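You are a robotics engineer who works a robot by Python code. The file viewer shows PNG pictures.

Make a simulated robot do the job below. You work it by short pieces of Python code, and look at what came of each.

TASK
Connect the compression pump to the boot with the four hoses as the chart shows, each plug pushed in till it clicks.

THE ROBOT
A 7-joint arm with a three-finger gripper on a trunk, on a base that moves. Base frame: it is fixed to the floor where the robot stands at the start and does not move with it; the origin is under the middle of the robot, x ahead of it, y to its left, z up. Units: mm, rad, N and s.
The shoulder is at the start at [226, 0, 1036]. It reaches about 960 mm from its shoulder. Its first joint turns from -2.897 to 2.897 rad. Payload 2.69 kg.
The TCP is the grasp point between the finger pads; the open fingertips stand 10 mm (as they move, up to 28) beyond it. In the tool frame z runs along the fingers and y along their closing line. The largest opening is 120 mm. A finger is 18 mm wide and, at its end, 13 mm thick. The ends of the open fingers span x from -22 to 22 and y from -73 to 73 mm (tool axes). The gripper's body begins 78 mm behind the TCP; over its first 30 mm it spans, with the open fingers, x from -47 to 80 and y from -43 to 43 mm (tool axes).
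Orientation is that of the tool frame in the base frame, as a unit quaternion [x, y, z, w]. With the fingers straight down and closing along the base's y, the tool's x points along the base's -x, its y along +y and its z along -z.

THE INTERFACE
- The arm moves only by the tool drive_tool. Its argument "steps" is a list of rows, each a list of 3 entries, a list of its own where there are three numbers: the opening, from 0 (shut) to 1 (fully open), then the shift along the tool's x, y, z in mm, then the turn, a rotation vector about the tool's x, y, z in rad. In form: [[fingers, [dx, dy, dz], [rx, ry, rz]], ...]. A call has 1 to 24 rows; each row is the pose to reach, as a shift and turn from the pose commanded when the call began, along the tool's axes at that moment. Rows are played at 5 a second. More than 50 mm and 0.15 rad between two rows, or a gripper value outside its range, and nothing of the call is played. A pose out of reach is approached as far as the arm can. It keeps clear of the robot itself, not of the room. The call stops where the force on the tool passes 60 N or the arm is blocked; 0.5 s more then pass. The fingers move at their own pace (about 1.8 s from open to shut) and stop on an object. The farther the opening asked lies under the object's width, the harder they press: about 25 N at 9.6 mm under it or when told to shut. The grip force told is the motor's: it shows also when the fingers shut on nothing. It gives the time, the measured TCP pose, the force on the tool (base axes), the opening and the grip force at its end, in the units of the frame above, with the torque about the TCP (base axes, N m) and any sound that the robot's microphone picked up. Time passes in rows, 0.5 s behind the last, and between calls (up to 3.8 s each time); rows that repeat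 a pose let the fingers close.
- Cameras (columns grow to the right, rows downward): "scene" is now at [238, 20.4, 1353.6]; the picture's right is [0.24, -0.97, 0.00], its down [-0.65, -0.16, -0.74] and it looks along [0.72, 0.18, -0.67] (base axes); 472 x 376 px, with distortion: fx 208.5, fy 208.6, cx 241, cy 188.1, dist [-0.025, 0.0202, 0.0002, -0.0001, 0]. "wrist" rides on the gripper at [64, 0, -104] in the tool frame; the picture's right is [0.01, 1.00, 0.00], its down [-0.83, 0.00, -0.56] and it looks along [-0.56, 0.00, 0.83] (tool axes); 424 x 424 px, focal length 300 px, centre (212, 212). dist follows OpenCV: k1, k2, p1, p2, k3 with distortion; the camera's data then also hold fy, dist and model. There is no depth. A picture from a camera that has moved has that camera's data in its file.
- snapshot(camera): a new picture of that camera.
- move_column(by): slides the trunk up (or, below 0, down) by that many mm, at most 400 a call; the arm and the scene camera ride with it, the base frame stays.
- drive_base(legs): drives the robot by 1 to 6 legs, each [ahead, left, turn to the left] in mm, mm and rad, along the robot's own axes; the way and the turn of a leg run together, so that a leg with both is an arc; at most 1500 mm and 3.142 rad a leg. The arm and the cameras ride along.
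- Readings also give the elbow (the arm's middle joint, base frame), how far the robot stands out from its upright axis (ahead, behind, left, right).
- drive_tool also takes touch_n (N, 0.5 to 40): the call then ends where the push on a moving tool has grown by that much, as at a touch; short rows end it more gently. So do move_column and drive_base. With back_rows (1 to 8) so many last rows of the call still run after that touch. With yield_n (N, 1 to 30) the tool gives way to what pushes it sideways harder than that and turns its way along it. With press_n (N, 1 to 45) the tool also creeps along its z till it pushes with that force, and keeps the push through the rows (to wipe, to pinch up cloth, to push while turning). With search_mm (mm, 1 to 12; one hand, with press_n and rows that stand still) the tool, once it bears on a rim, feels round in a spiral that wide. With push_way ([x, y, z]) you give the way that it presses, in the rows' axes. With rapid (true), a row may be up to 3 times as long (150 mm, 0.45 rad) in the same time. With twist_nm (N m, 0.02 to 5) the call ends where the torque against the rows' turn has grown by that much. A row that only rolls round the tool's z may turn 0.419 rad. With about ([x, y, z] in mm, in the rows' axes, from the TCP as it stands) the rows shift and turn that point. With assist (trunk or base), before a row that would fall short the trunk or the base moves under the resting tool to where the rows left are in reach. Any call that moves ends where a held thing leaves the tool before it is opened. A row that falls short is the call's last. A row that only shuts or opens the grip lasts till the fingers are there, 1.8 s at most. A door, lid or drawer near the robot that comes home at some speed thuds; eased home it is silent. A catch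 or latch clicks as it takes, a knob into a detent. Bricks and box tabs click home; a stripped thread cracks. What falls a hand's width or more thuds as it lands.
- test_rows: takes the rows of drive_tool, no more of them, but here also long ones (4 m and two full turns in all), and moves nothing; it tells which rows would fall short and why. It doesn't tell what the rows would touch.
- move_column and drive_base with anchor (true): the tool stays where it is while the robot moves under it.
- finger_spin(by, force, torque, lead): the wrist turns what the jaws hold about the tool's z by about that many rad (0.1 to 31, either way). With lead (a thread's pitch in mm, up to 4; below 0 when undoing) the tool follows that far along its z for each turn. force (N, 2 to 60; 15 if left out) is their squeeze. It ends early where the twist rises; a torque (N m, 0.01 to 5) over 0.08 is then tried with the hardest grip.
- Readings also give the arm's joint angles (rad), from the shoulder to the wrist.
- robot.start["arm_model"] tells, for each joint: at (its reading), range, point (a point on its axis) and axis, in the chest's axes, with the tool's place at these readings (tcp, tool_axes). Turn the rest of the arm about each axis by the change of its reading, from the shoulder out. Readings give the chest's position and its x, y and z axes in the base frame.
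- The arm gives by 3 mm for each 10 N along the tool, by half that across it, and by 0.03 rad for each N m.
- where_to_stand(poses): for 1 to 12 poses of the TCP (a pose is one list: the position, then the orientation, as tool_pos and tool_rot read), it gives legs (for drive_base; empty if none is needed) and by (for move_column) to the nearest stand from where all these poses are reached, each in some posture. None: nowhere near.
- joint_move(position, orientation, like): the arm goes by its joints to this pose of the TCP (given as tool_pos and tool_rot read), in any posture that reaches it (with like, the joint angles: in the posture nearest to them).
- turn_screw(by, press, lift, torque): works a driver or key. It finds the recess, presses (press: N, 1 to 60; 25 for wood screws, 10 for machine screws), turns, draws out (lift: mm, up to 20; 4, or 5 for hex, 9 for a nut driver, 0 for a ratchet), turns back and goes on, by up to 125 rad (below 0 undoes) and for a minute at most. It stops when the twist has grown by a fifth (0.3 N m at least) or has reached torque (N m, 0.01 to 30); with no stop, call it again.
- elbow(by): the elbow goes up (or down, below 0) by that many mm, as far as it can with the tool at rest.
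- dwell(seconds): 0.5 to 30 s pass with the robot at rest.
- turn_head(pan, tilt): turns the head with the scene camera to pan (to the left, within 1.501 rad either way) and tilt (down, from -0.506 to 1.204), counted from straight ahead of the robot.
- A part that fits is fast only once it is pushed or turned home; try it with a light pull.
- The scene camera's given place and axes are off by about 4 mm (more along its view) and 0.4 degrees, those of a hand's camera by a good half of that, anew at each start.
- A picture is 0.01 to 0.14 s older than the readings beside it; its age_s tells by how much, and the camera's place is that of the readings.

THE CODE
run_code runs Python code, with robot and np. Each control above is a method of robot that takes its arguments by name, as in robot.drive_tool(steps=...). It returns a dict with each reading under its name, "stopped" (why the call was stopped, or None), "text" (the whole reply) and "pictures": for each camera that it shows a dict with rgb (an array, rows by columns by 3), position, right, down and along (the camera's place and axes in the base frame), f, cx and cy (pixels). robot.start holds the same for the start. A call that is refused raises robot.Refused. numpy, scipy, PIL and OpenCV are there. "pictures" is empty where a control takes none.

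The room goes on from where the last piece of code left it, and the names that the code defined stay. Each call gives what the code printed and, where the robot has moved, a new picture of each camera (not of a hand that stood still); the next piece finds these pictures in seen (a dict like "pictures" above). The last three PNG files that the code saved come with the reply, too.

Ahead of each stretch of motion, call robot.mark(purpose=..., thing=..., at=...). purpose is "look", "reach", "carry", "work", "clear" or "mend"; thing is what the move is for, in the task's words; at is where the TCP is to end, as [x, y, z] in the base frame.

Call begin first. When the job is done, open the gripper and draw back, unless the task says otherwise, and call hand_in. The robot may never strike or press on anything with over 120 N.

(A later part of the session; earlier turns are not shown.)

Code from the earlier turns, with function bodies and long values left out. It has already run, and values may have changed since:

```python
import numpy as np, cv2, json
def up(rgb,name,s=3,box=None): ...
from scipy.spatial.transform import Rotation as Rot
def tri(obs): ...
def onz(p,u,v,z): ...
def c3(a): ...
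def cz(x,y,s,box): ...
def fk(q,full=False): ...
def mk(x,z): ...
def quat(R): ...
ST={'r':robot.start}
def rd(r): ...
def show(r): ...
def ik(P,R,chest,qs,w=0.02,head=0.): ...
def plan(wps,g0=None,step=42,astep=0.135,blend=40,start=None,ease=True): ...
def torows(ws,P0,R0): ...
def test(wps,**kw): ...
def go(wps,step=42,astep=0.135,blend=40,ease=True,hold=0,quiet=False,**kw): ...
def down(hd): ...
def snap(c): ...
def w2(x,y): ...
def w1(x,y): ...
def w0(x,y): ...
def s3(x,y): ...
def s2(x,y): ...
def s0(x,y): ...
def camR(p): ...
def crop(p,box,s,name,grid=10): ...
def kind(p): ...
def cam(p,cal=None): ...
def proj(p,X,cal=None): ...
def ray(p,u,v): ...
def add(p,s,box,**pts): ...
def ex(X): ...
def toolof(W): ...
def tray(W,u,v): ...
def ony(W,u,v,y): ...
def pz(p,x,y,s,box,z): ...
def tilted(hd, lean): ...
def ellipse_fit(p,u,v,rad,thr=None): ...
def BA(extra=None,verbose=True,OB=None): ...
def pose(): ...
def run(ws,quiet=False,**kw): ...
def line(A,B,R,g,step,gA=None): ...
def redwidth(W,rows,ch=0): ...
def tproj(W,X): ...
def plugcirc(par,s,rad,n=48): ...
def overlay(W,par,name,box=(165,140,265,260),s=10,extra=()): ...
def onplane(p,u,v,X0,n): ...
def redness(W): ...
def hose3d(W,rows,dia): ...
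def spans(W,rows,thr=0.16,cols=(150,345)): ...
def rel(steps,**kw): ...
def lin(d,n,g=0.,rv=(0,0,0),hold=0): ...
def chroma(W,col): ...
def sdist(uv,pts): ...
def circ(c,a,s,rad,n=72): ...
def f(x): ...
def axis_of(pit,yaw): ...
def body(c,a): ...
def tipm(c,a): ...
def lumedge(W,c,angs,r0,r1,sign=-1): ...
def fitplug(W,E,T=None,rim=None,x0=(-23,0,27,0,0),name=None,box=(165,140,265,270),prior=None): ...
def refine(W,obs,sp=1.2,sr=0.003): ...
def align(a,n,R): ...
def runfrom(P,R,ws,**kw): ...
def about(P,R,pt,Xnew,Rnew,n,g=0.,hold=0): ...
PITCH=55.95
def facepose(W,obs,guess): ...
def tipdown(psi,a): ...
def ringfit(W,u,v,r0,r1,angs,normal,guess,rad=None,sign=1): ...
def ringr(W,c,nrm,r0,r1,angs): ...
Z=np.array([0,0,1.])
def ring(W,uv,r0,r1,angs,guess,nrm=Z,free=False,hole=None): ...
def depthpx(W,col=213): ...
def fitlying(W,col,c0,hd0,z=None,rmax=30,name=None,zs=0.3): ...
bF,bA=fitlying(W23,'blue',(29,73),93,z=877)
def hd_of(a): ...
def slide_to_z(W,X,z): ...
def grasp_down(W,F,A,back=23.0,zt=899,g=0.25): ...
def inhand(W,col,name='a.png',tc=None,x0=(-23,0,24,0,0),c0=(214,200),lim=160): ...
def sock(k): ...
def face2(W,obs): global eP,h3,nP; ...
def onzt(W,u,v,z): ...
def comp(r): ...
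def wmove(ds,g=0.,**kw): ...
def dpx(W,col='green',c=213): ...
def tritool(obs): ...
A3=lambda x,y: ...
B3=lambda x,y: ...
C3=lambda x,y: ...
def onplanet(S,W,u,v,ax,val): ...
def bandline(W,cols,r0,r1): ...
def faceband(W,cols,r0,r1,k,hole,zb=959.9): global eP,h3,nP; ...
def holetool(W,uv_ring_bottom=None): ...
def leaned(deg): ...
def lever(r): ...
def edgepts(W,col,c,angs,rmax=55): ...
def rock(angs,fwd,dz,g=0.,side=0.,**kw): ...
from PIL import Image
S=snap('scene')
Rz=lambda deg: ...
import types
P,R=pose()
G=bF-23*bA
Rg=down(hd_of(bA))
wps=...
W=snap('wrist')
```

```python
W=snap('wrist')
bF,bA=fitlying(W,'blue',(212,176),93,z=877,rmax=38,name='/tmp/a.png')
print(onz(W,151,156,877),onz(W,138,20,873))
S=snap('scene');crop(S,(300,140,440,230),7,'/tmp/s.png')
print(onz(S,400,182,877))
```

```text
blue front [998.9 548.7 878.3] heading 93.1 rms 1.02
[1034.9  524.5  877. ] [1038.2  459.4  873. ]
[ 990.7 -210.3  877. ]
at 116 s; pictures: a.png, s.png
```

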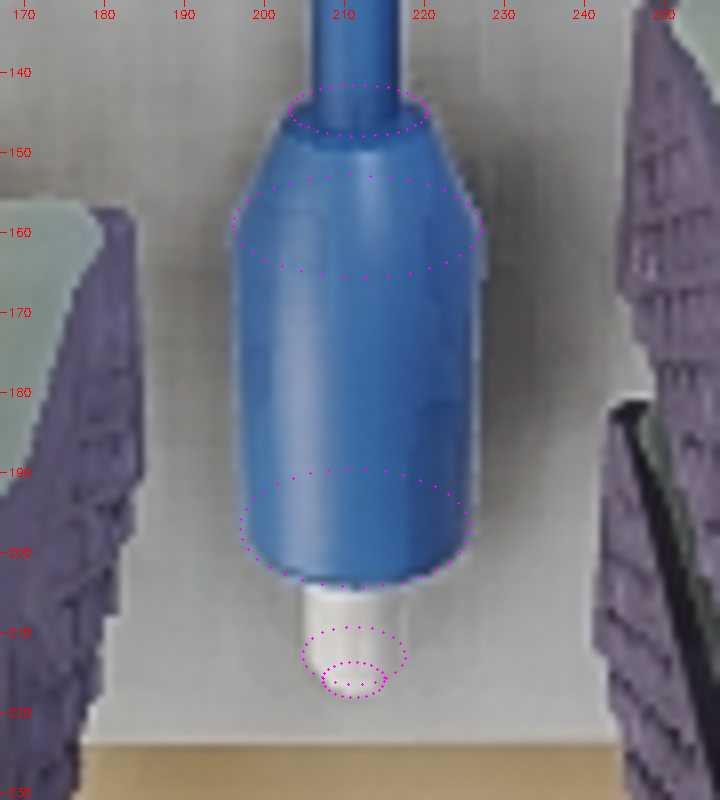

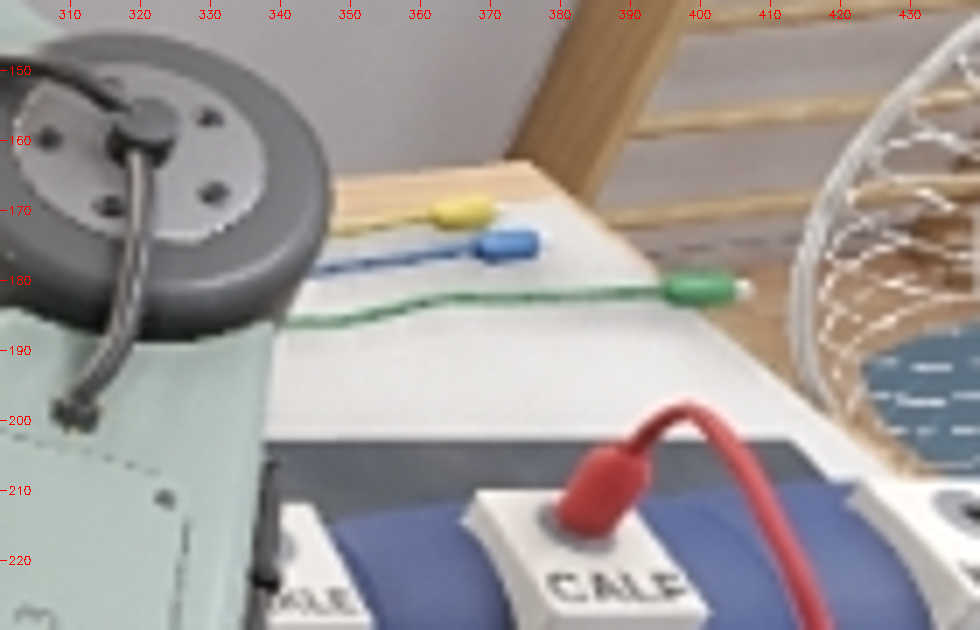

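```python
r=grasp_down(W,bF,bA,g=0.205)
print(comp(r))
W=snap('wrist');crop(W,(150,130,280,290),6,'/tmp/a.png')
```

```text
{'stopped': "stopped in row 12: the force on the tool changed by as much as was asked; the commanded pose now lies on the row's line, as far along as the tool got", 'time': 119.0, 'tool_pos': [999.4, 529.9, 901.4], 'tool_rot': [0.726, -0.688, 0.002, -0.002], 'contact_force': [-0.8, -0.3, 1.2], 'torque': [-0.02, 0.01, 0.0], 'finger_gap': 24.1, 'grasp_force': 0.1, 'joint angles': [0.602, 1.785, -1.548, 1.464, -1.363, 1.611, 2.381], 'elbow': [740.1, 276.1, 1112.4]}
{"joints allow a turn about the tool's z of": [0.698, -5.411], 'stopped in row 12': "the force on the tool changed by as much as was asked; the commanded pose now lies on the row's line, as far along as the tool got"}
axial -0.1 side -0.8 up 1.2 heard None
at 119 s; pictures: scene, wrist, a.png
```

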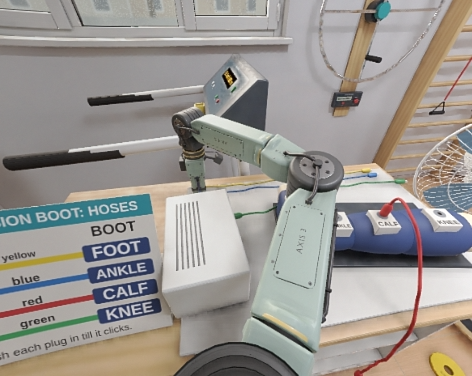

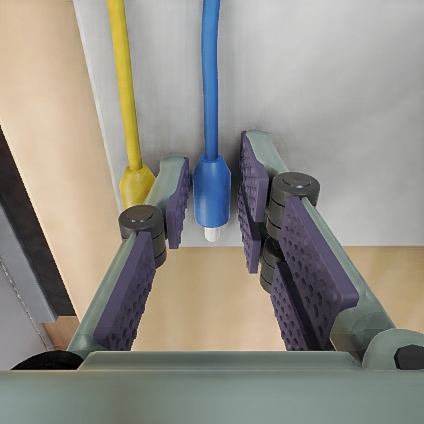

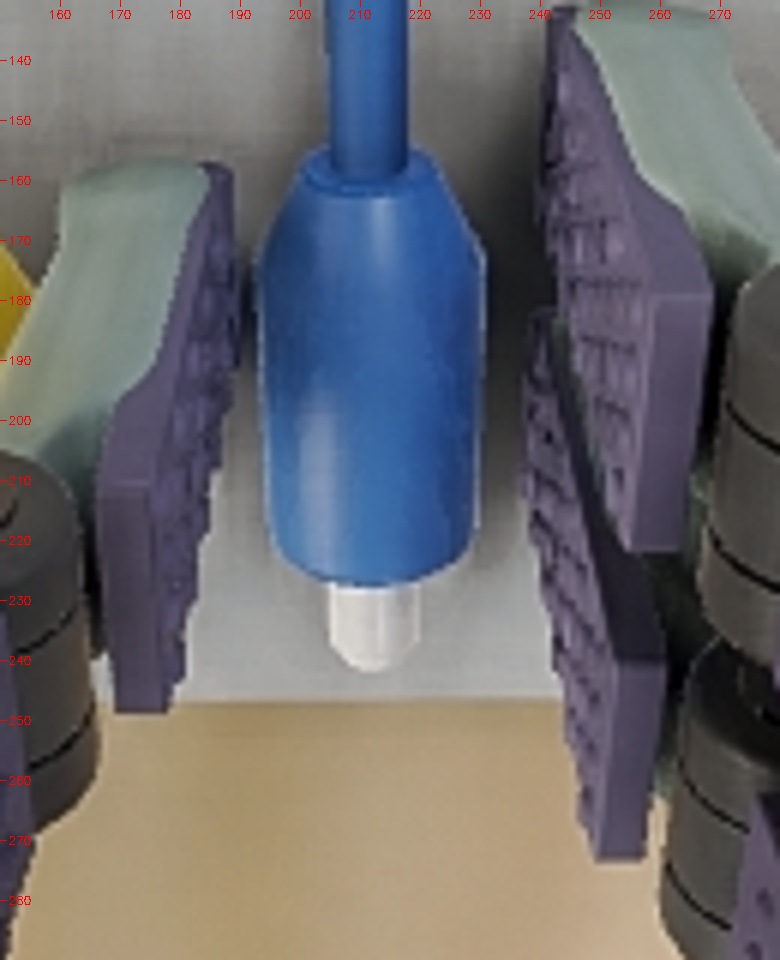

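```python
W=snap('wrist');P,R=toolof(W);print(P,pose()[0])
c,a=inhand(W,'blue',name='/tmp/a.png',c0=(212,195),x0=(-21,0,24,0,0))
F,A=fitlying(W,'blue',(212,195),93,z=877,rmax=45)
print(R.T@(slide_to_z(W,F,877)-P))
```

```text
[1000.41245292  527.20319351  901.9065202 ] [999.90622646 528.55159675 901.6532601 ]
front [-16.1  -0.9  19.2] pitch 11.6 yaw 0.4 sd [0.7 0.1 0.7] [1.8 0.3] tip [-30.2  -0.8  22.1] [212.1 233.5] rms 13.64
blue front [1000.4  545.9  881.4] heading 93.3 rms 14.42
[-21.64651516  -0.85012378  24.94579205]
at 119 s; pictures: a.png
```

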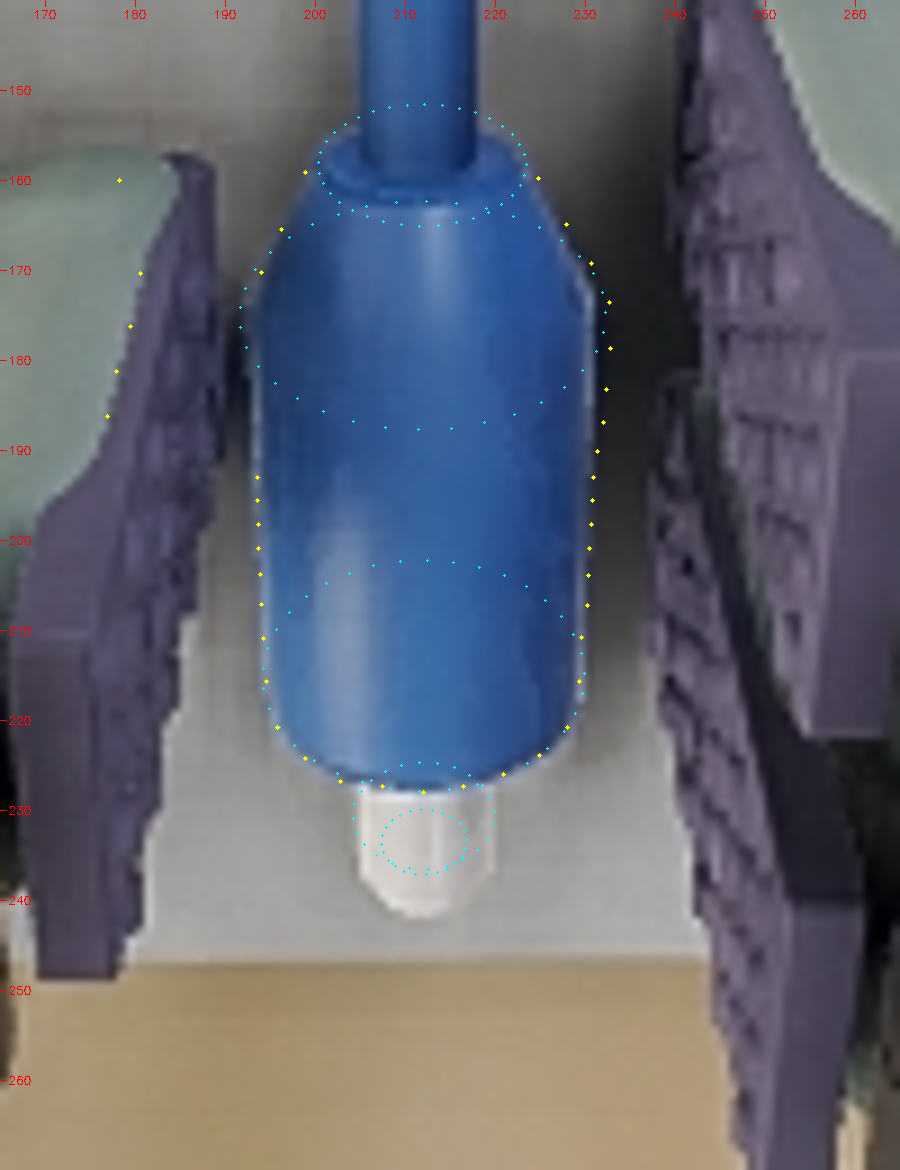

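```python
r=rel([[0.205,[3.8,0,0.3],[0,0,0]],[0.19,[3.8,0,1.5],[0,0,0]]]+[[0,[3.8,0,2.6],[0,0,0]]]*3)
W=snap('wrist');crop(W,(150,130,280,290),6,'/tmp/a.png')
```

```text
{'stopped': None, 'time': 120.0, 'tool_pos': [999.5, 524.5, 899.5], 'tool_rot': [0.726, -0.688, 0.001, -0.001], 'contact_force': [-2.6, -0.9, 3.5], 'torque': [-0.02, 0.09, 0.04], 'finger_gap': 17.5, 'grasp_force': 24.4, 'joint angles': [0.607, 1.784, -1.55, 1.461, -1.363, 1.613, 2.374], 'elbow': [736.2, 276.6, 1109.8]}
{'mean force': [-1.77, -0.1, 3.27], "joints allow a turn about the tool's z of": [0.698, -5.236]}
at 120 s; pictures: scene, wrist, a.png
```

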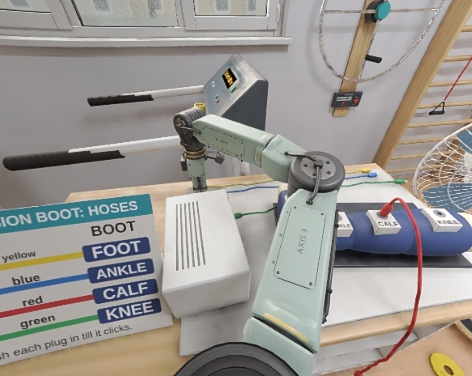

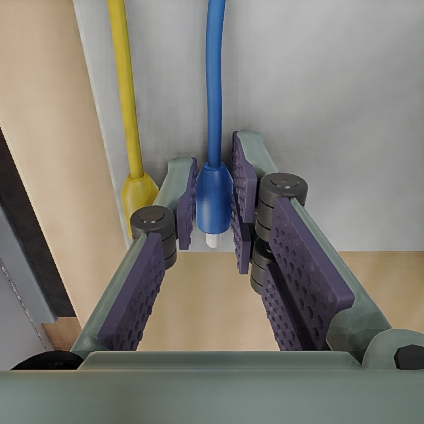

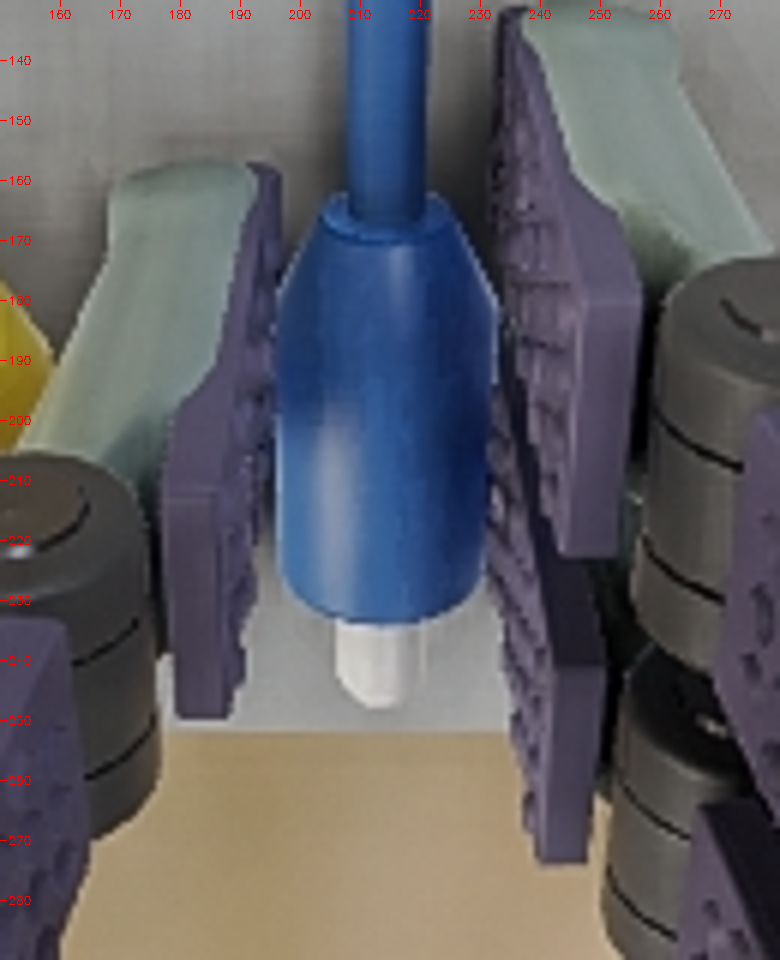

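```python
def chroma(W,col):
    im=W['rgb'].astype(float);R,G,B=im[...,0],im[...,1],im[...,2];s=im.sum(2)+30
    return {'red':(R-G)/s,'green':(G-(R+B)/2)/s,'blue':np.minimum(B-R,2.2*(G-R))/s,'yellow':((R+G)/2-B)/s}[col]
c,a=inhand(W,'blue',name='/tmp/a.png',c0=(214,200),x0=(-24,0,23,0,0))
yw=np.radians(8.8);eP=np.array([np.cos(yw),np.sin(yw),0]);nP=np.array([-eP[1],eP[0],0]);h3=np.array([841,434.5,918])-PITCH*eP
TIP=np.array([-38,-0.1,22.9])
Rh=down(hd_of(nP));H=sock(2)-14*nP-Rh@TIP;print(H)
P,R=pose()
wps=[(P+[-3,-2,55],R,0),(np.array([935,495,1038.]),down(-85),0),(np.array([790,395,1040.]),down(-82),0),(np.array([H[0],H[1]-2,1027]),Rh,0),(H,Rh,0)]
test(wps,blend=22,step=34)
r=ST['r'];print(ik(H,Rh,np.array(r['chest position']),np.array(r['joint angles'])))
```

```text
front [-21.8  -0.6  20.5] pitch 5.3 yaw -1.9 sd [0.5 0.1 0.5] [2.  0.3] tip [-36.1  -1.   21.8] [211.6 242.6] rms 1.99
[738.27368476 365.9777105  940.9       ]
15 rows; every row is in reach
(array([ 1.44353085,  1.68552228, -1.16559798,  2.32944967, -1.20241739,
        1.77758298,  2.36552578]), np.float64(0.0002054907188450823), np.float64(4.354758925002152e-07), array([ 507.64708059,  101.05961163, 1089.97432376]))
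at 120 s; pictures: scene, wrist, a.png
```

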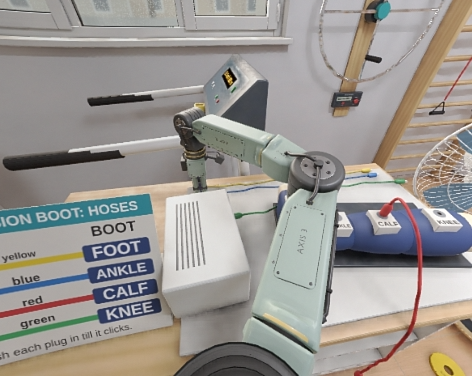

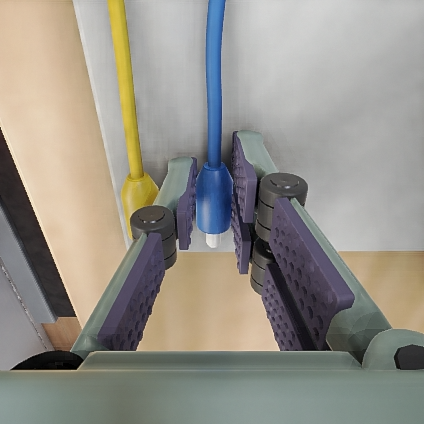

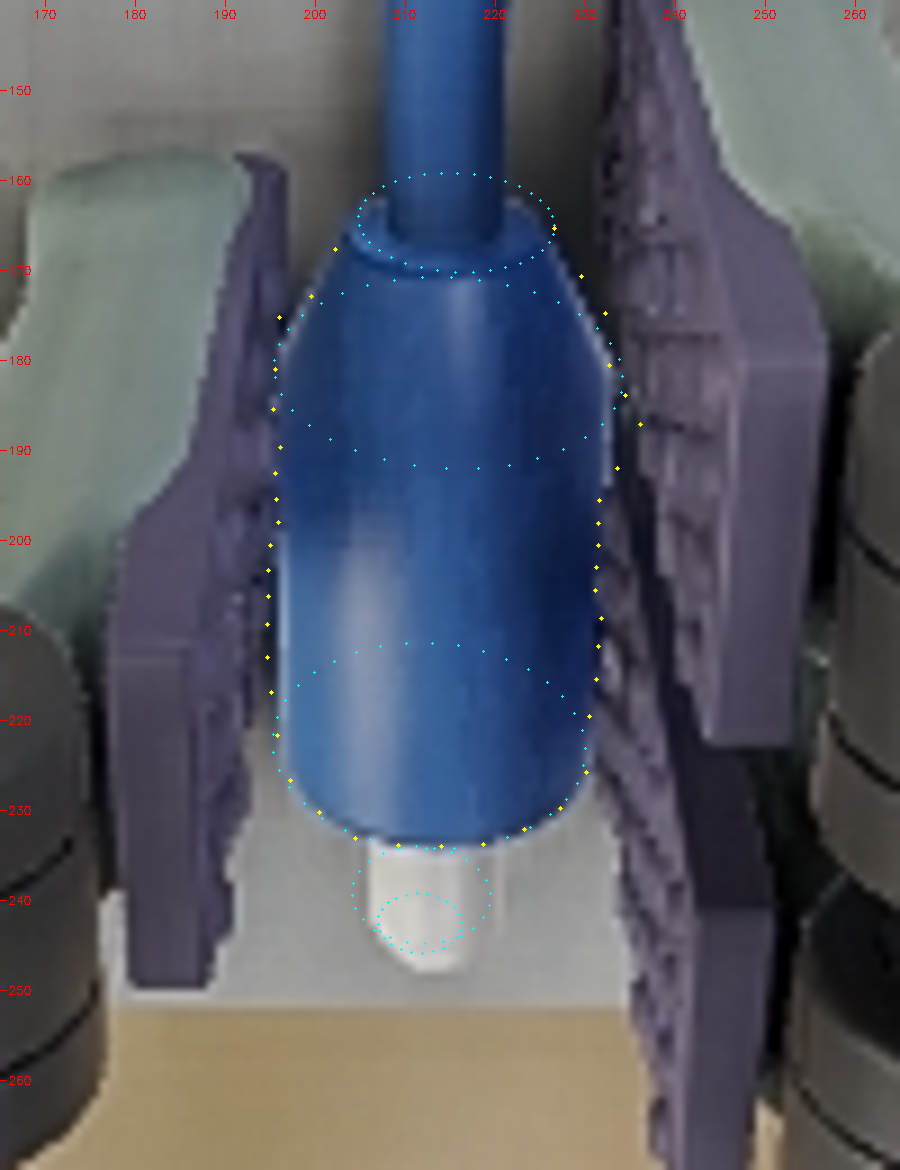

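```python
robot.mark(purpose='carry',thing='blue plug to pump socket 2',at=H.round().tolist())
r=go(wps,blend=22,step=34,hold=2)
W=snap('wrist');crop(W,(110,130,320,340),4.5,'/tmp/a.png')
print([proj(W,sock(k)).round(1) for k in (1,2,3)])
```

```text
{'stopped': None, 'time': 123.5, 'tool_pos': [737.4, 368.1, 937.8], 'tool_rot': [0.759, -0.651, 0.0, -0.001], 'contact_force': [0.3, 0.2, -1.0], 'torque': [0.03, 0.03, 0.0], 'finger_gap': 17.5, 'grasp_force': 24.7, 'joint angles': [1.473, 1.78, -1.21, 2.334, -1.168, 1.676, 2.334], 'elbow': [493.1, 105.4, 1122.6]}
{'mean force': [0.02, 0.48, 0.02], "joints allow a turn about the tool's z of": [0.698, -5.411]}
[array([312.8, 263.9]), array([213.3, 263.9]), array([113.8, 263.9])]
at 124 s; pictures: scene, wrist, a.png
```

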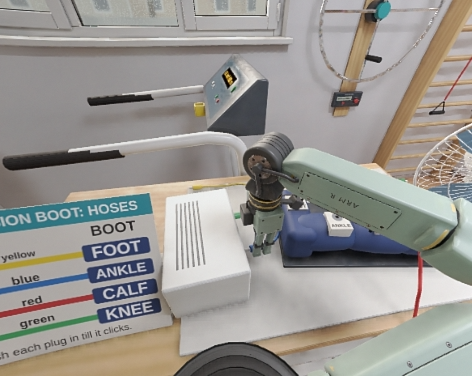

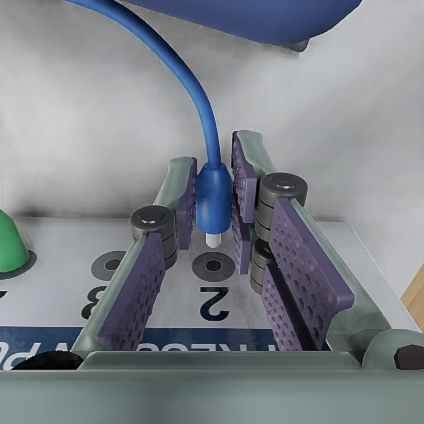

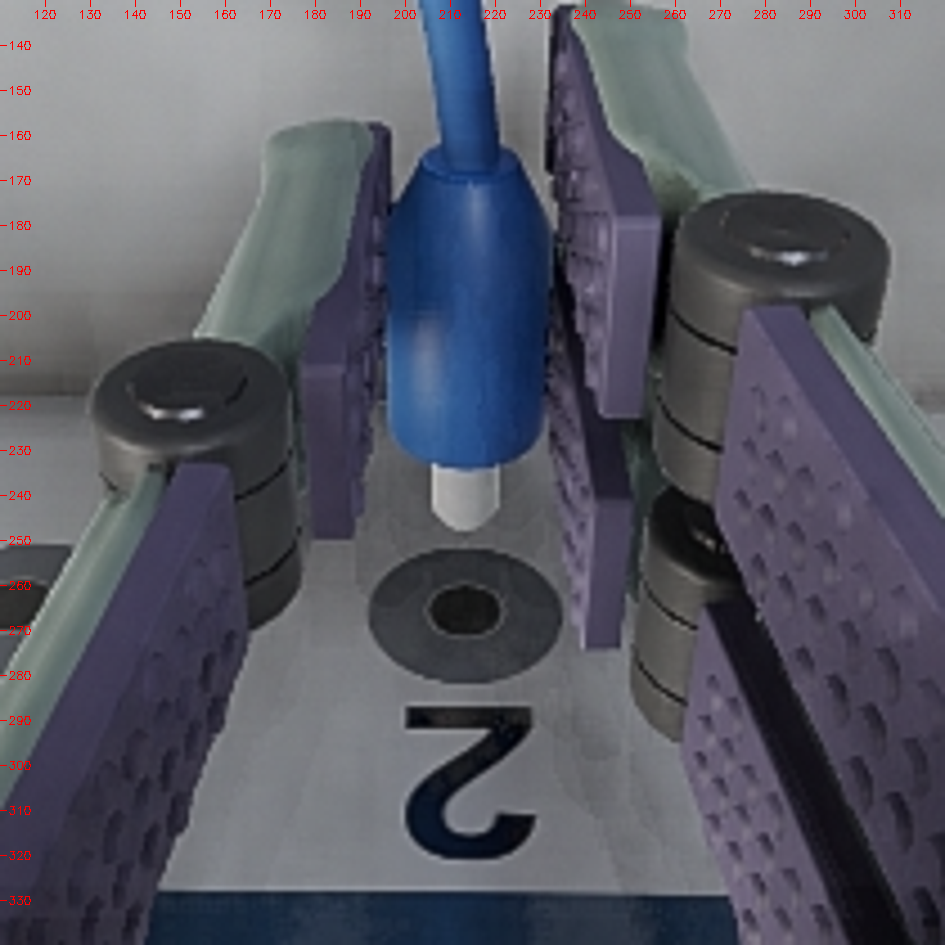

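```python
W=snap('wrist');P,R=toolof(W);print(P,pose()[0])
X=ring(W,(213.4,266),12,27,range(0,360,12),sock(2),nrm=-nP,hole=(213.4,265.7))
print('ring in tool',(R.T@(X-P)).round(1))
faceband(W,list(range(150,272,8))+list(range(4,70,8)),320,335,2,(213.4,265.7),zb=957.5)
print('band in tool',(R.T@(sock(2)-P)).round(1))
crop(W,(0,230,140,300),7,'/tmp/a.png')
print([proj(W,sock(k)).round(1) for k in (1,2,3,4)])
```

```text
[738.29476568 367.50497577 938.71817699] [737.84738284 367.80248789 938.2590885 ]
ring [730.4 417.1 920. ] [0.1 0.4 0.4] tilt [0. 0.] rms 11.6
ring in tool [-50.2   0.4  18.7]
yaw 7.96 resid 0.2 hole [730.3 419.9 917. ] pump centre [746.9 503. ]
band in tool [-53.    0.   21.8]
[array([311.3, 266.8]), array([213.4, 265.7]), array([114.8, 264.6]), array([ 15.7, 263.6])]
at 127 s; pictures: a.png
```

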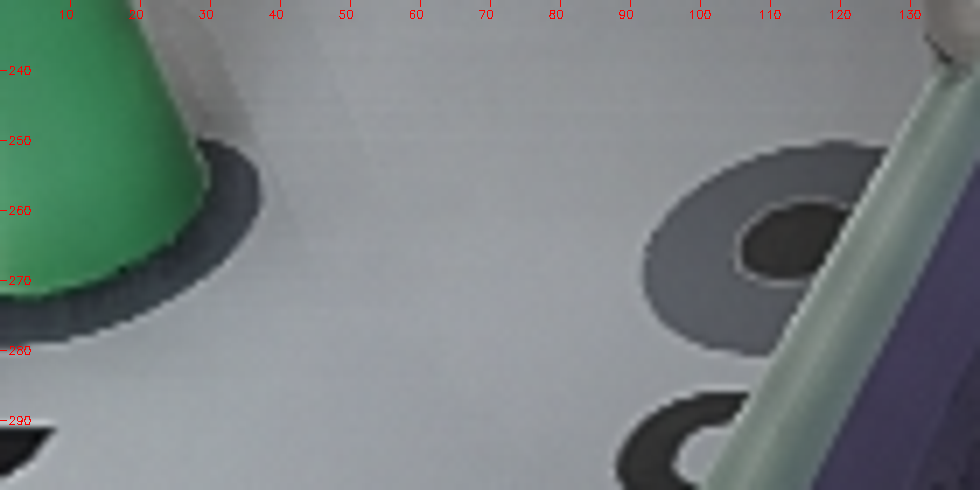

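```python
hole_t=np.array([-52.2,0.05,20.9]);Xh=P+R@hole_t;h3=Xh+PITCH*eP;print(Xh)
TIP=np.array([-38,-0.15,22.6])
Rh=down(hd_of(nP))
ws=about(P,R,TIP,Xh-4*nP,Rh,2)
P1=ws[-1][0]
ws+=line(P1,P1+19*nP,Rh,0.,1.9)
robot.mark(purpose='work',thing='blue plug into pump socket 2',at=(P1+15*nP).round().tolist())
r=runfrom(P,R,ws,touch_n=5.5);print(comp(r))
W=snap('wrist');crop(W,(150,140,280,300),6,'/tmp/a.png')
```

```text
[730.43260624 419.11552543 917.83301209]
{'stopped': "stopped in row 7: the force on the tool changed by as much as was asked; the commanded pose now lies on the row's line, as far along as the tool got", 'time': 129.2, 'tool_pos': [735.2, 382.4, 939.1], 'tool_rot': [0.757, -0.654, -0.001, 0.0], 'contact_force': [-3.6, 0.5, 0.6], 'torque': [0.06, 0.08, 0.14], 'finger_gap': 17.5, 'grasp_force': 24.9, 'joint angles': [1.443, 1.799, -1.204, 2.346, -1.147, 1.662, 2.384], 'elbow': [505.7, 106.1, 1127.5]}
{"joints allow a turn about the tool's z of": [0.698, -5.411], 'stopped in row 7': "the force on the tool changed by as much as was asked; the commanded pose now lies on the row's line, as far along as the tool got"}
axial 1.0 side -3.5 up 0.6 heard None
at 129 s; pictures: scene, wrist, a.png
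```

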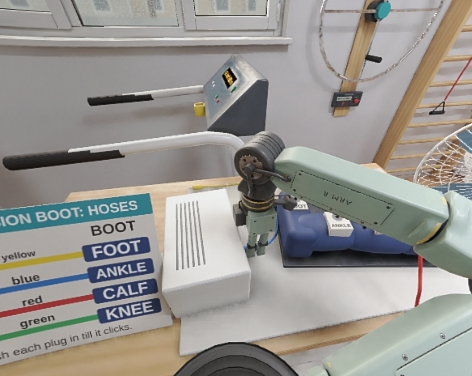

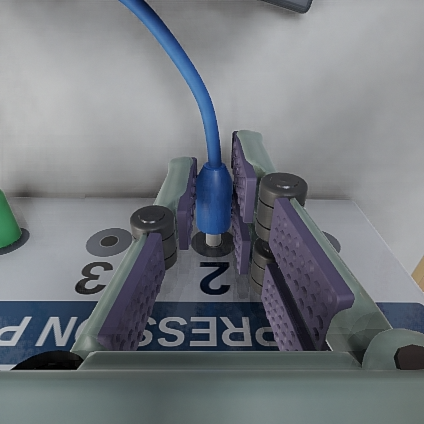

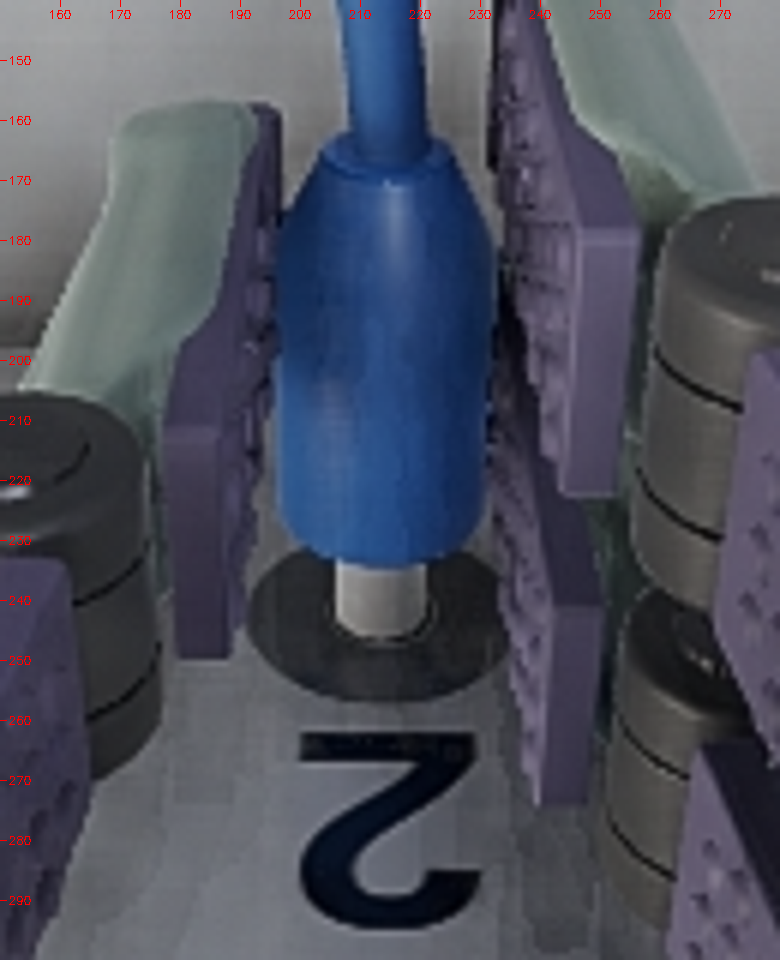

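```python
ds=[-1.3*eP+0.5*nP]+[-1.3*eP+(0.5+1.5*i)*nP for i in range(1,9)]
r=wmove(ds,touch_n=7)
W=snap('wrist');crop(W,(150,140,280,300),6,'/tmp/a.png')
```

```text
stopped in row 8: the force on the tool changed by as much as was asked; the commanded pose now lies on the row's line, as far along as the tool got [733.3, 389.5, 939.6] 17.5 [-0.02, -0.02, 0.06] axial -0.2 side -0.0 up 1.0 heard None
at 131 s; pictures: scene, wrist, a.png
```

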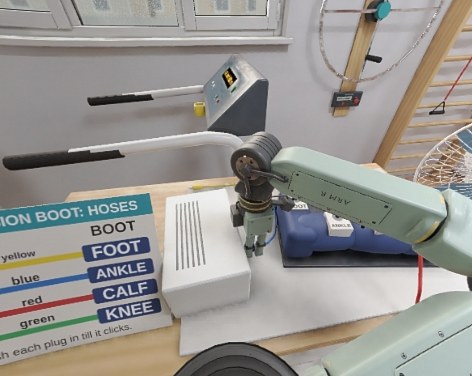

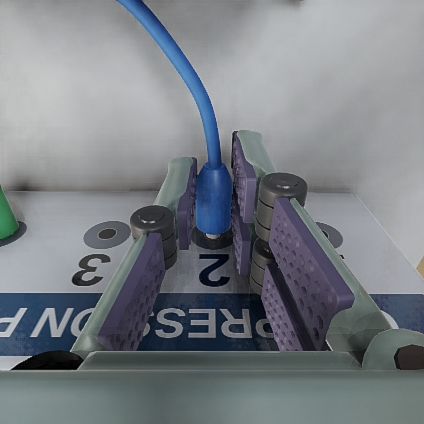

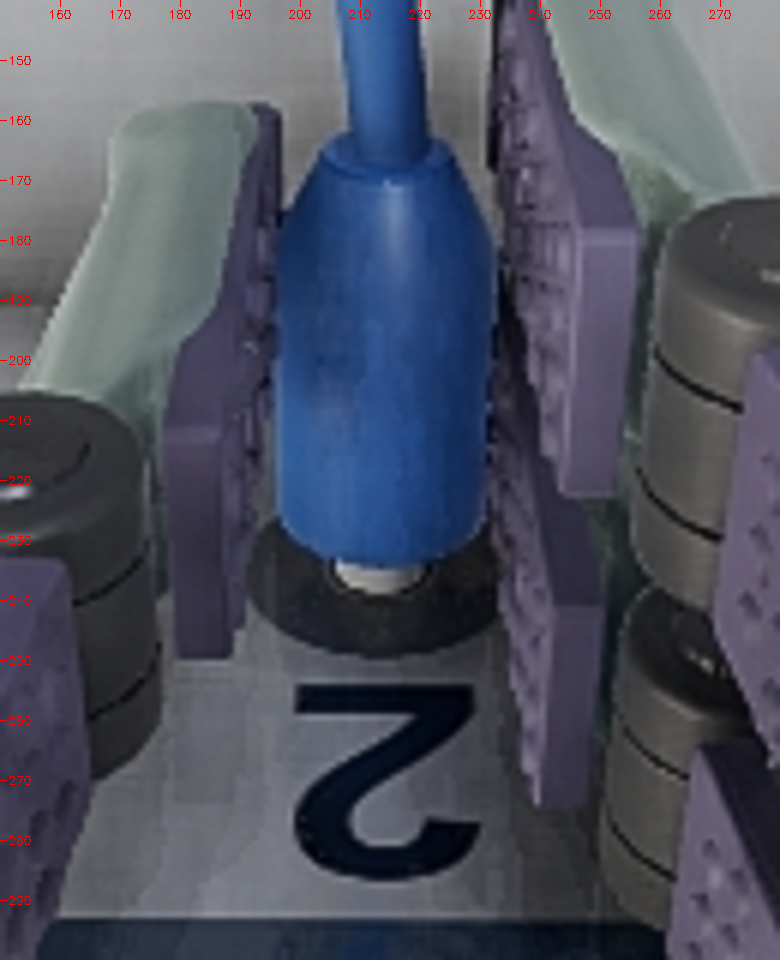

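```python
r=wmove([1.5*nP,3*nP,4*nP,4*nP,4*nP])
W=snap('wrist');crop(W,(150,140,280,300),6,'/tmp/a.png')
```

```text
None [734.0, 388.9, 940.4] 18.1 [-0.12, -0.06, -0.03] axial -8.3 side 2.5 up 0.2 heard None
at 132 s; pictures: scene, wrist, a.png
```

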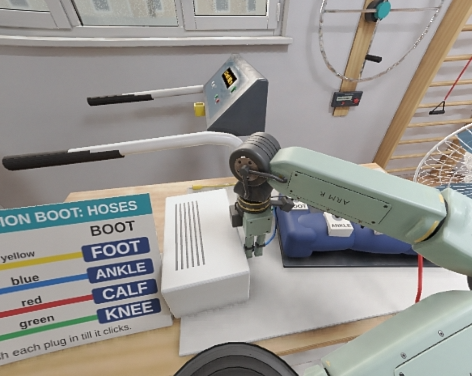

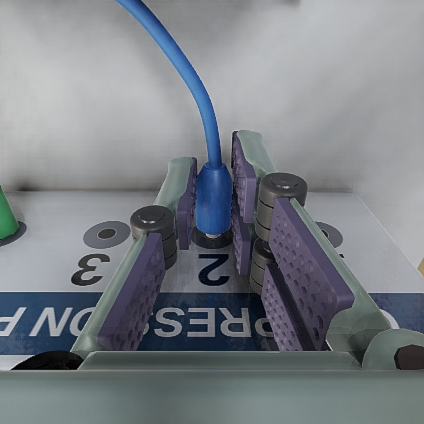

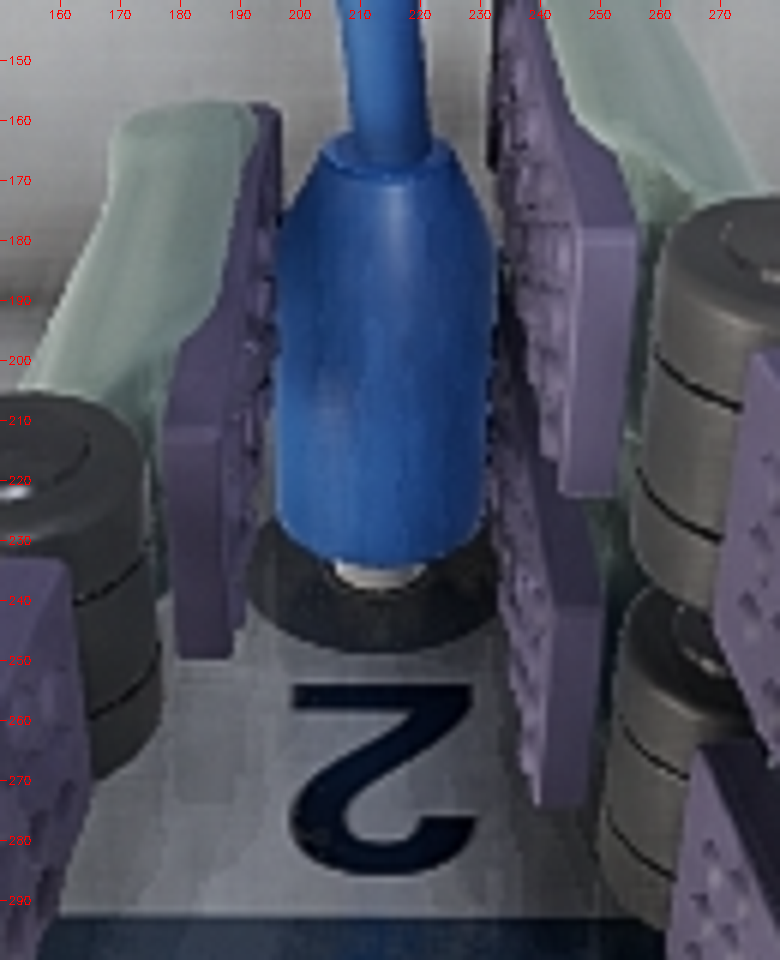

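```python
P,R=pose()
d=(R.T@(-3.6*nP+1.0*eP)).round(2).tolist()
r=rel([[0.,d,[0,0,0]],[0.205,d,[0,0,0]],[0.205,d,[0,0,0]]])
W=snap('wrist');crop(W,(150,140,280,300),6,'/tmp/a.png')
P,R=toolof(W)
faceband(W,list(range(160,255,8))+list(range(4,80,8))+list(range(360,395,8)),285,300,2,(213.2,233.5),zb=957.5)
print('band in tool',(R.T@(sock(2)-P)).round(1))
```

```text
{'stopped': None, 'time': 133.3, 'tool_pos': [734.0, 387.8, 938.8], 'tool_rot': [0.756, -0.655, 0.003, -0.001], 'contact_force': [-0.8, 0.5, 0.4], 'torque': [-0.01, -0.04, 0.02], 'finger_gap': 24.1, 'grasp_force': 0.0, 'joint angles': [1.436, 1.808, -1.203, 2.358, -1.147, 1.649, 2.407], 'elbow': [506.6, 108.4, 1131.9]}
{'mean force': [0.39, -0.18, 0.37], "joints allow a turn about the tool's z of": [0.524, -5.411]}
yaw 8.41 resid 5.5 hole [729.9 418.1 915.6] pump centre [745.8 501.4]
band in tool [-31.3  -0.2  23.6]
at 133 s; pictures: scene, wrist, a.png
```

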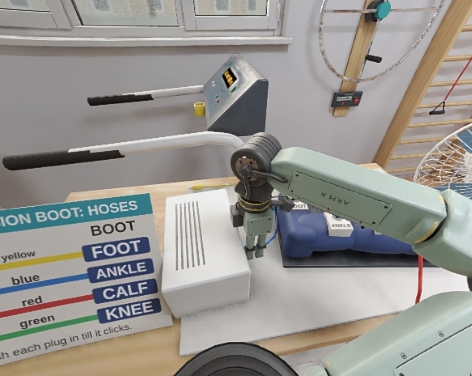

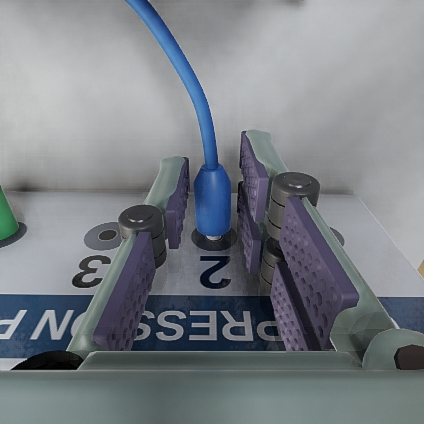

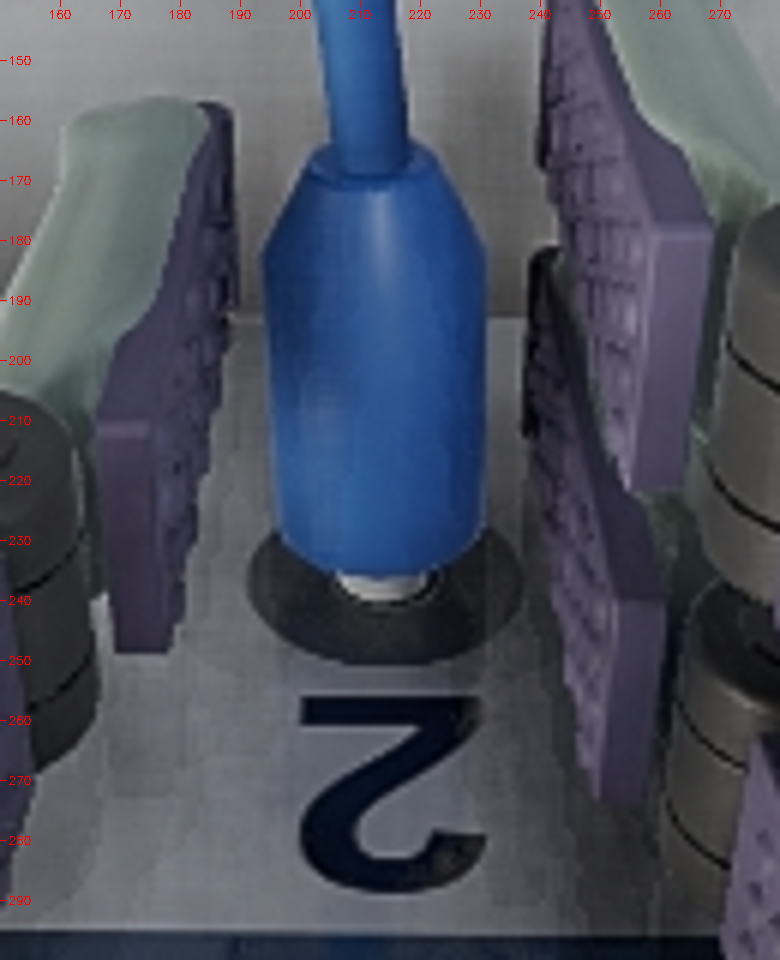

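```python
faceband(W,list(range(175,262,8))+list(range(4,80,8))+list(range(365,395,8)),288,302,2,(214.2,236.0),zb=957.5)
print('band in tool',(R.T@(sock(2)-P)).round(1))
Xh=sock(2)
RL=leaned(1.8)
Pl=Xh-RL@np.array([-30.7,-0.0,-10.]);print(Pl)
ws=about(P,R,np.zeros(3),Pl+12*Z,RL,3,g=0.205)+line(Pl+12*Z,Pl-4*Z,RL,0.205,1.6)
r=runfrom(P,R,ws,touch_n=5);print(comp(r))
W=snap('wrist');crop(W,(150,170,280,330),6,'/tmp/a.png')
P,R=toolof(W);print('hole in tool',(R.T@(Xh-P)).round(1),proj(W,Xh))
```

```text
yaw 8.2 resid 1.8 hole [729.3 418.3 917.5] pump centre [745.6 501.4]
band in tool [-31.5   0.3  21.7]
[733.73940641 387.58141004 908.48931093]
{'stopped': "stopped in row 13: the force on the tool changed by as much as was asked; the commanded pose now lies on the row's line, as far along as the tool got", 'time': 136.7, 'tool_pos': [734.9, 389.2, 908.2], 'tool_rot': [0.755, -0.656, 0.012, 0.007], 'contact_force': [-0.1, -0.3, 0.1], 'torque': [0.05, 0.02, 0.0], 'finger_gap': 24.1, 'grasp_force': 0.0, 'joint angles': [1.424, 1.798, -1.286, 2.4, -1.229, 1.606, 2.436], 'elbow': [512.3, 108.2, 1124.1]}
{"joints allow a turn about the tool's z of": [0.524, -5.411], 'stopped in row 13': "the force on the tool changed by as much as was asked; the commanded pose now lies on the row's line, as far along as the tool got"}
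axial -0.3 side -0.1 up 0.1 heard None
hole in tool [-29.6   0.4  -9.3] [214.93623423 276.50792837]
at 137 s; pictures: scene, wrist, a.png
```

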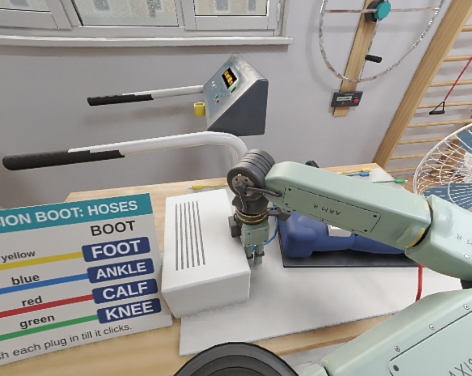

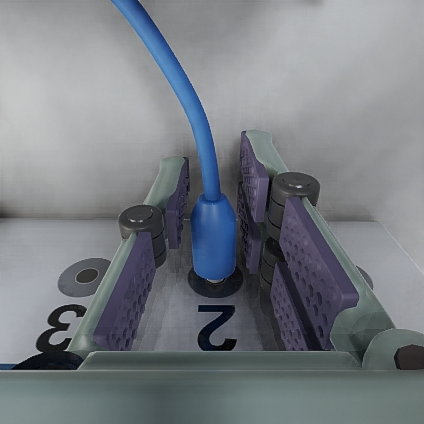

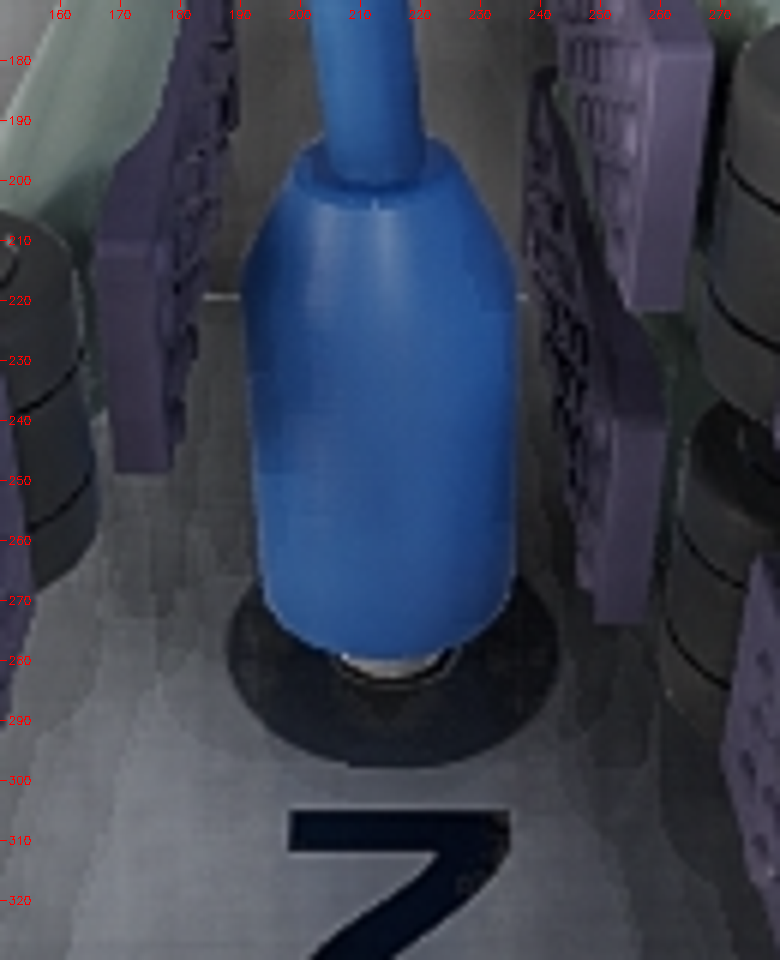

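```python
P,R=pose()
dz=lambda k:(R.T@np.array([0,0,-k])).round(2).tolist()
r=rel([[0.205,dz(3),[0,0,0]],[0.205,dz(6),[0,0,0]],[0.205,dz(8.3),[0,0,0]],[0.,dz(8.3),[0,0,0]],[0.,dz(8.3),[0,0,0]],[0.,dz(8.3),[0,0,0]]]);print(comp(r));lever(r)
W=snap('wrist');crop(W,(150,170,280,330),6,'/tmp/a.png')
```

```text
{'stopped': None, 'time': 138.3, 'tool_pos': [735.2, 390.1, 907.9], 'tool_rot': [0.756, -0.654, 0.004, 0.003], 'contact_force': [-4.3, 4.8, 20.5], 'torque': [0.55, 0.25, 0.01], 'finger_gap': 16.4, 'grasp_force': 25.4, 'joint angles': [1.426, 1.791, -1.292, 2.395, -1.225, 1.6, 2.428], 'elbow': [513.0, 107.6, 1122.2]}
{'mean force': [-4.65, 5.22, 20.81], "joints allow a turn about the tool's z of": [0.524, -5.411]}
axial 5.8 side -3.9 up 20.8 heard None
Me 0.58 contact ahead of TCP if 80 mm up: 50.3 Mn 0.17
at 138 s; pictures: scene, wrist, a.png
```

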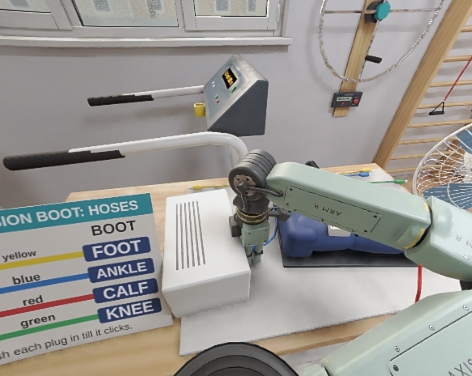

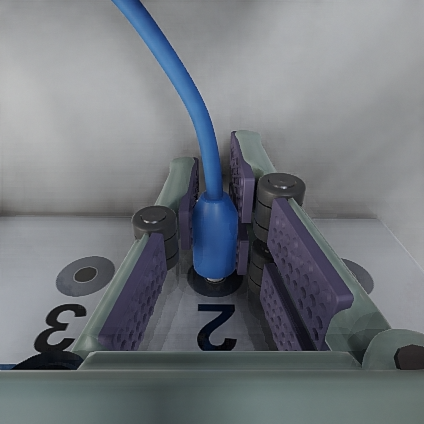

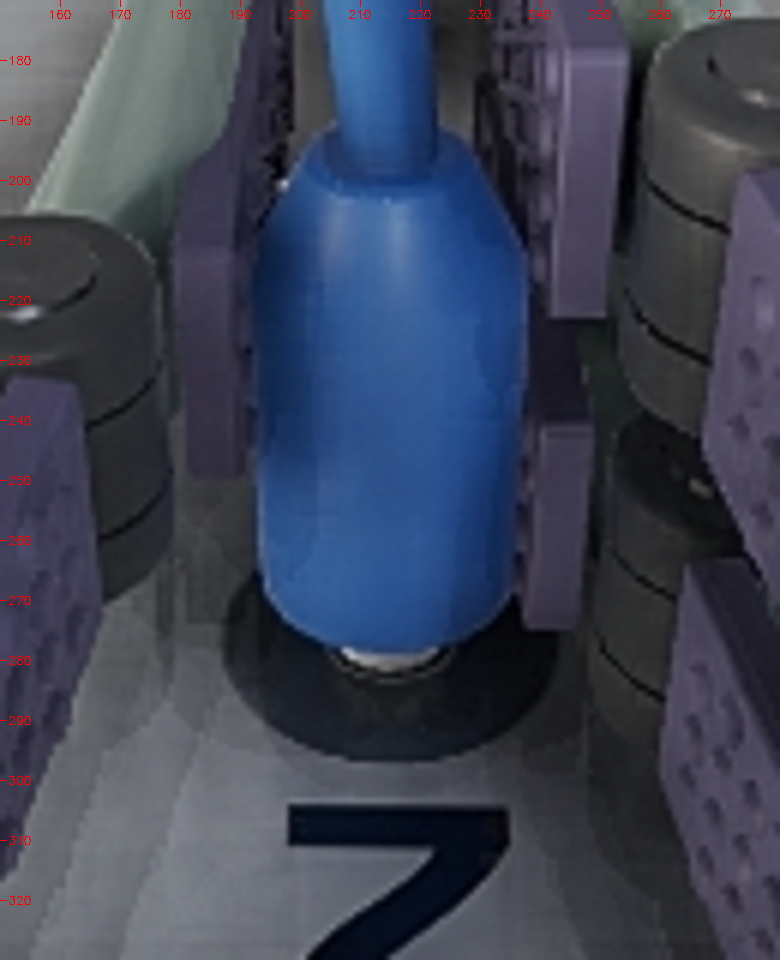

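```python
r=rock([.015,.03,.045,.06,.06,.06],[.9,1.8,2.6,3.3,3.3,3.3],[0]*6,side=0.8);lever(r)
W=snap('wrist');crop(W,(150,170,280,330),6,'/tmp/a.png');print(pose()[1][:,2])
```

```text
None [734.3, 393.6, 906.2] 16.4 [0.21, 0.28, 0.04] axial -7.2 side -0.3 up 23.2 heard None
Me 0.25 contact ahead of TCP if 80 mm up: -14.2 Mn 0.25
[-0.00763578  0.03293888 -0.9994282 ]
at 140 s; pictures: scene, wrist, a.png
```

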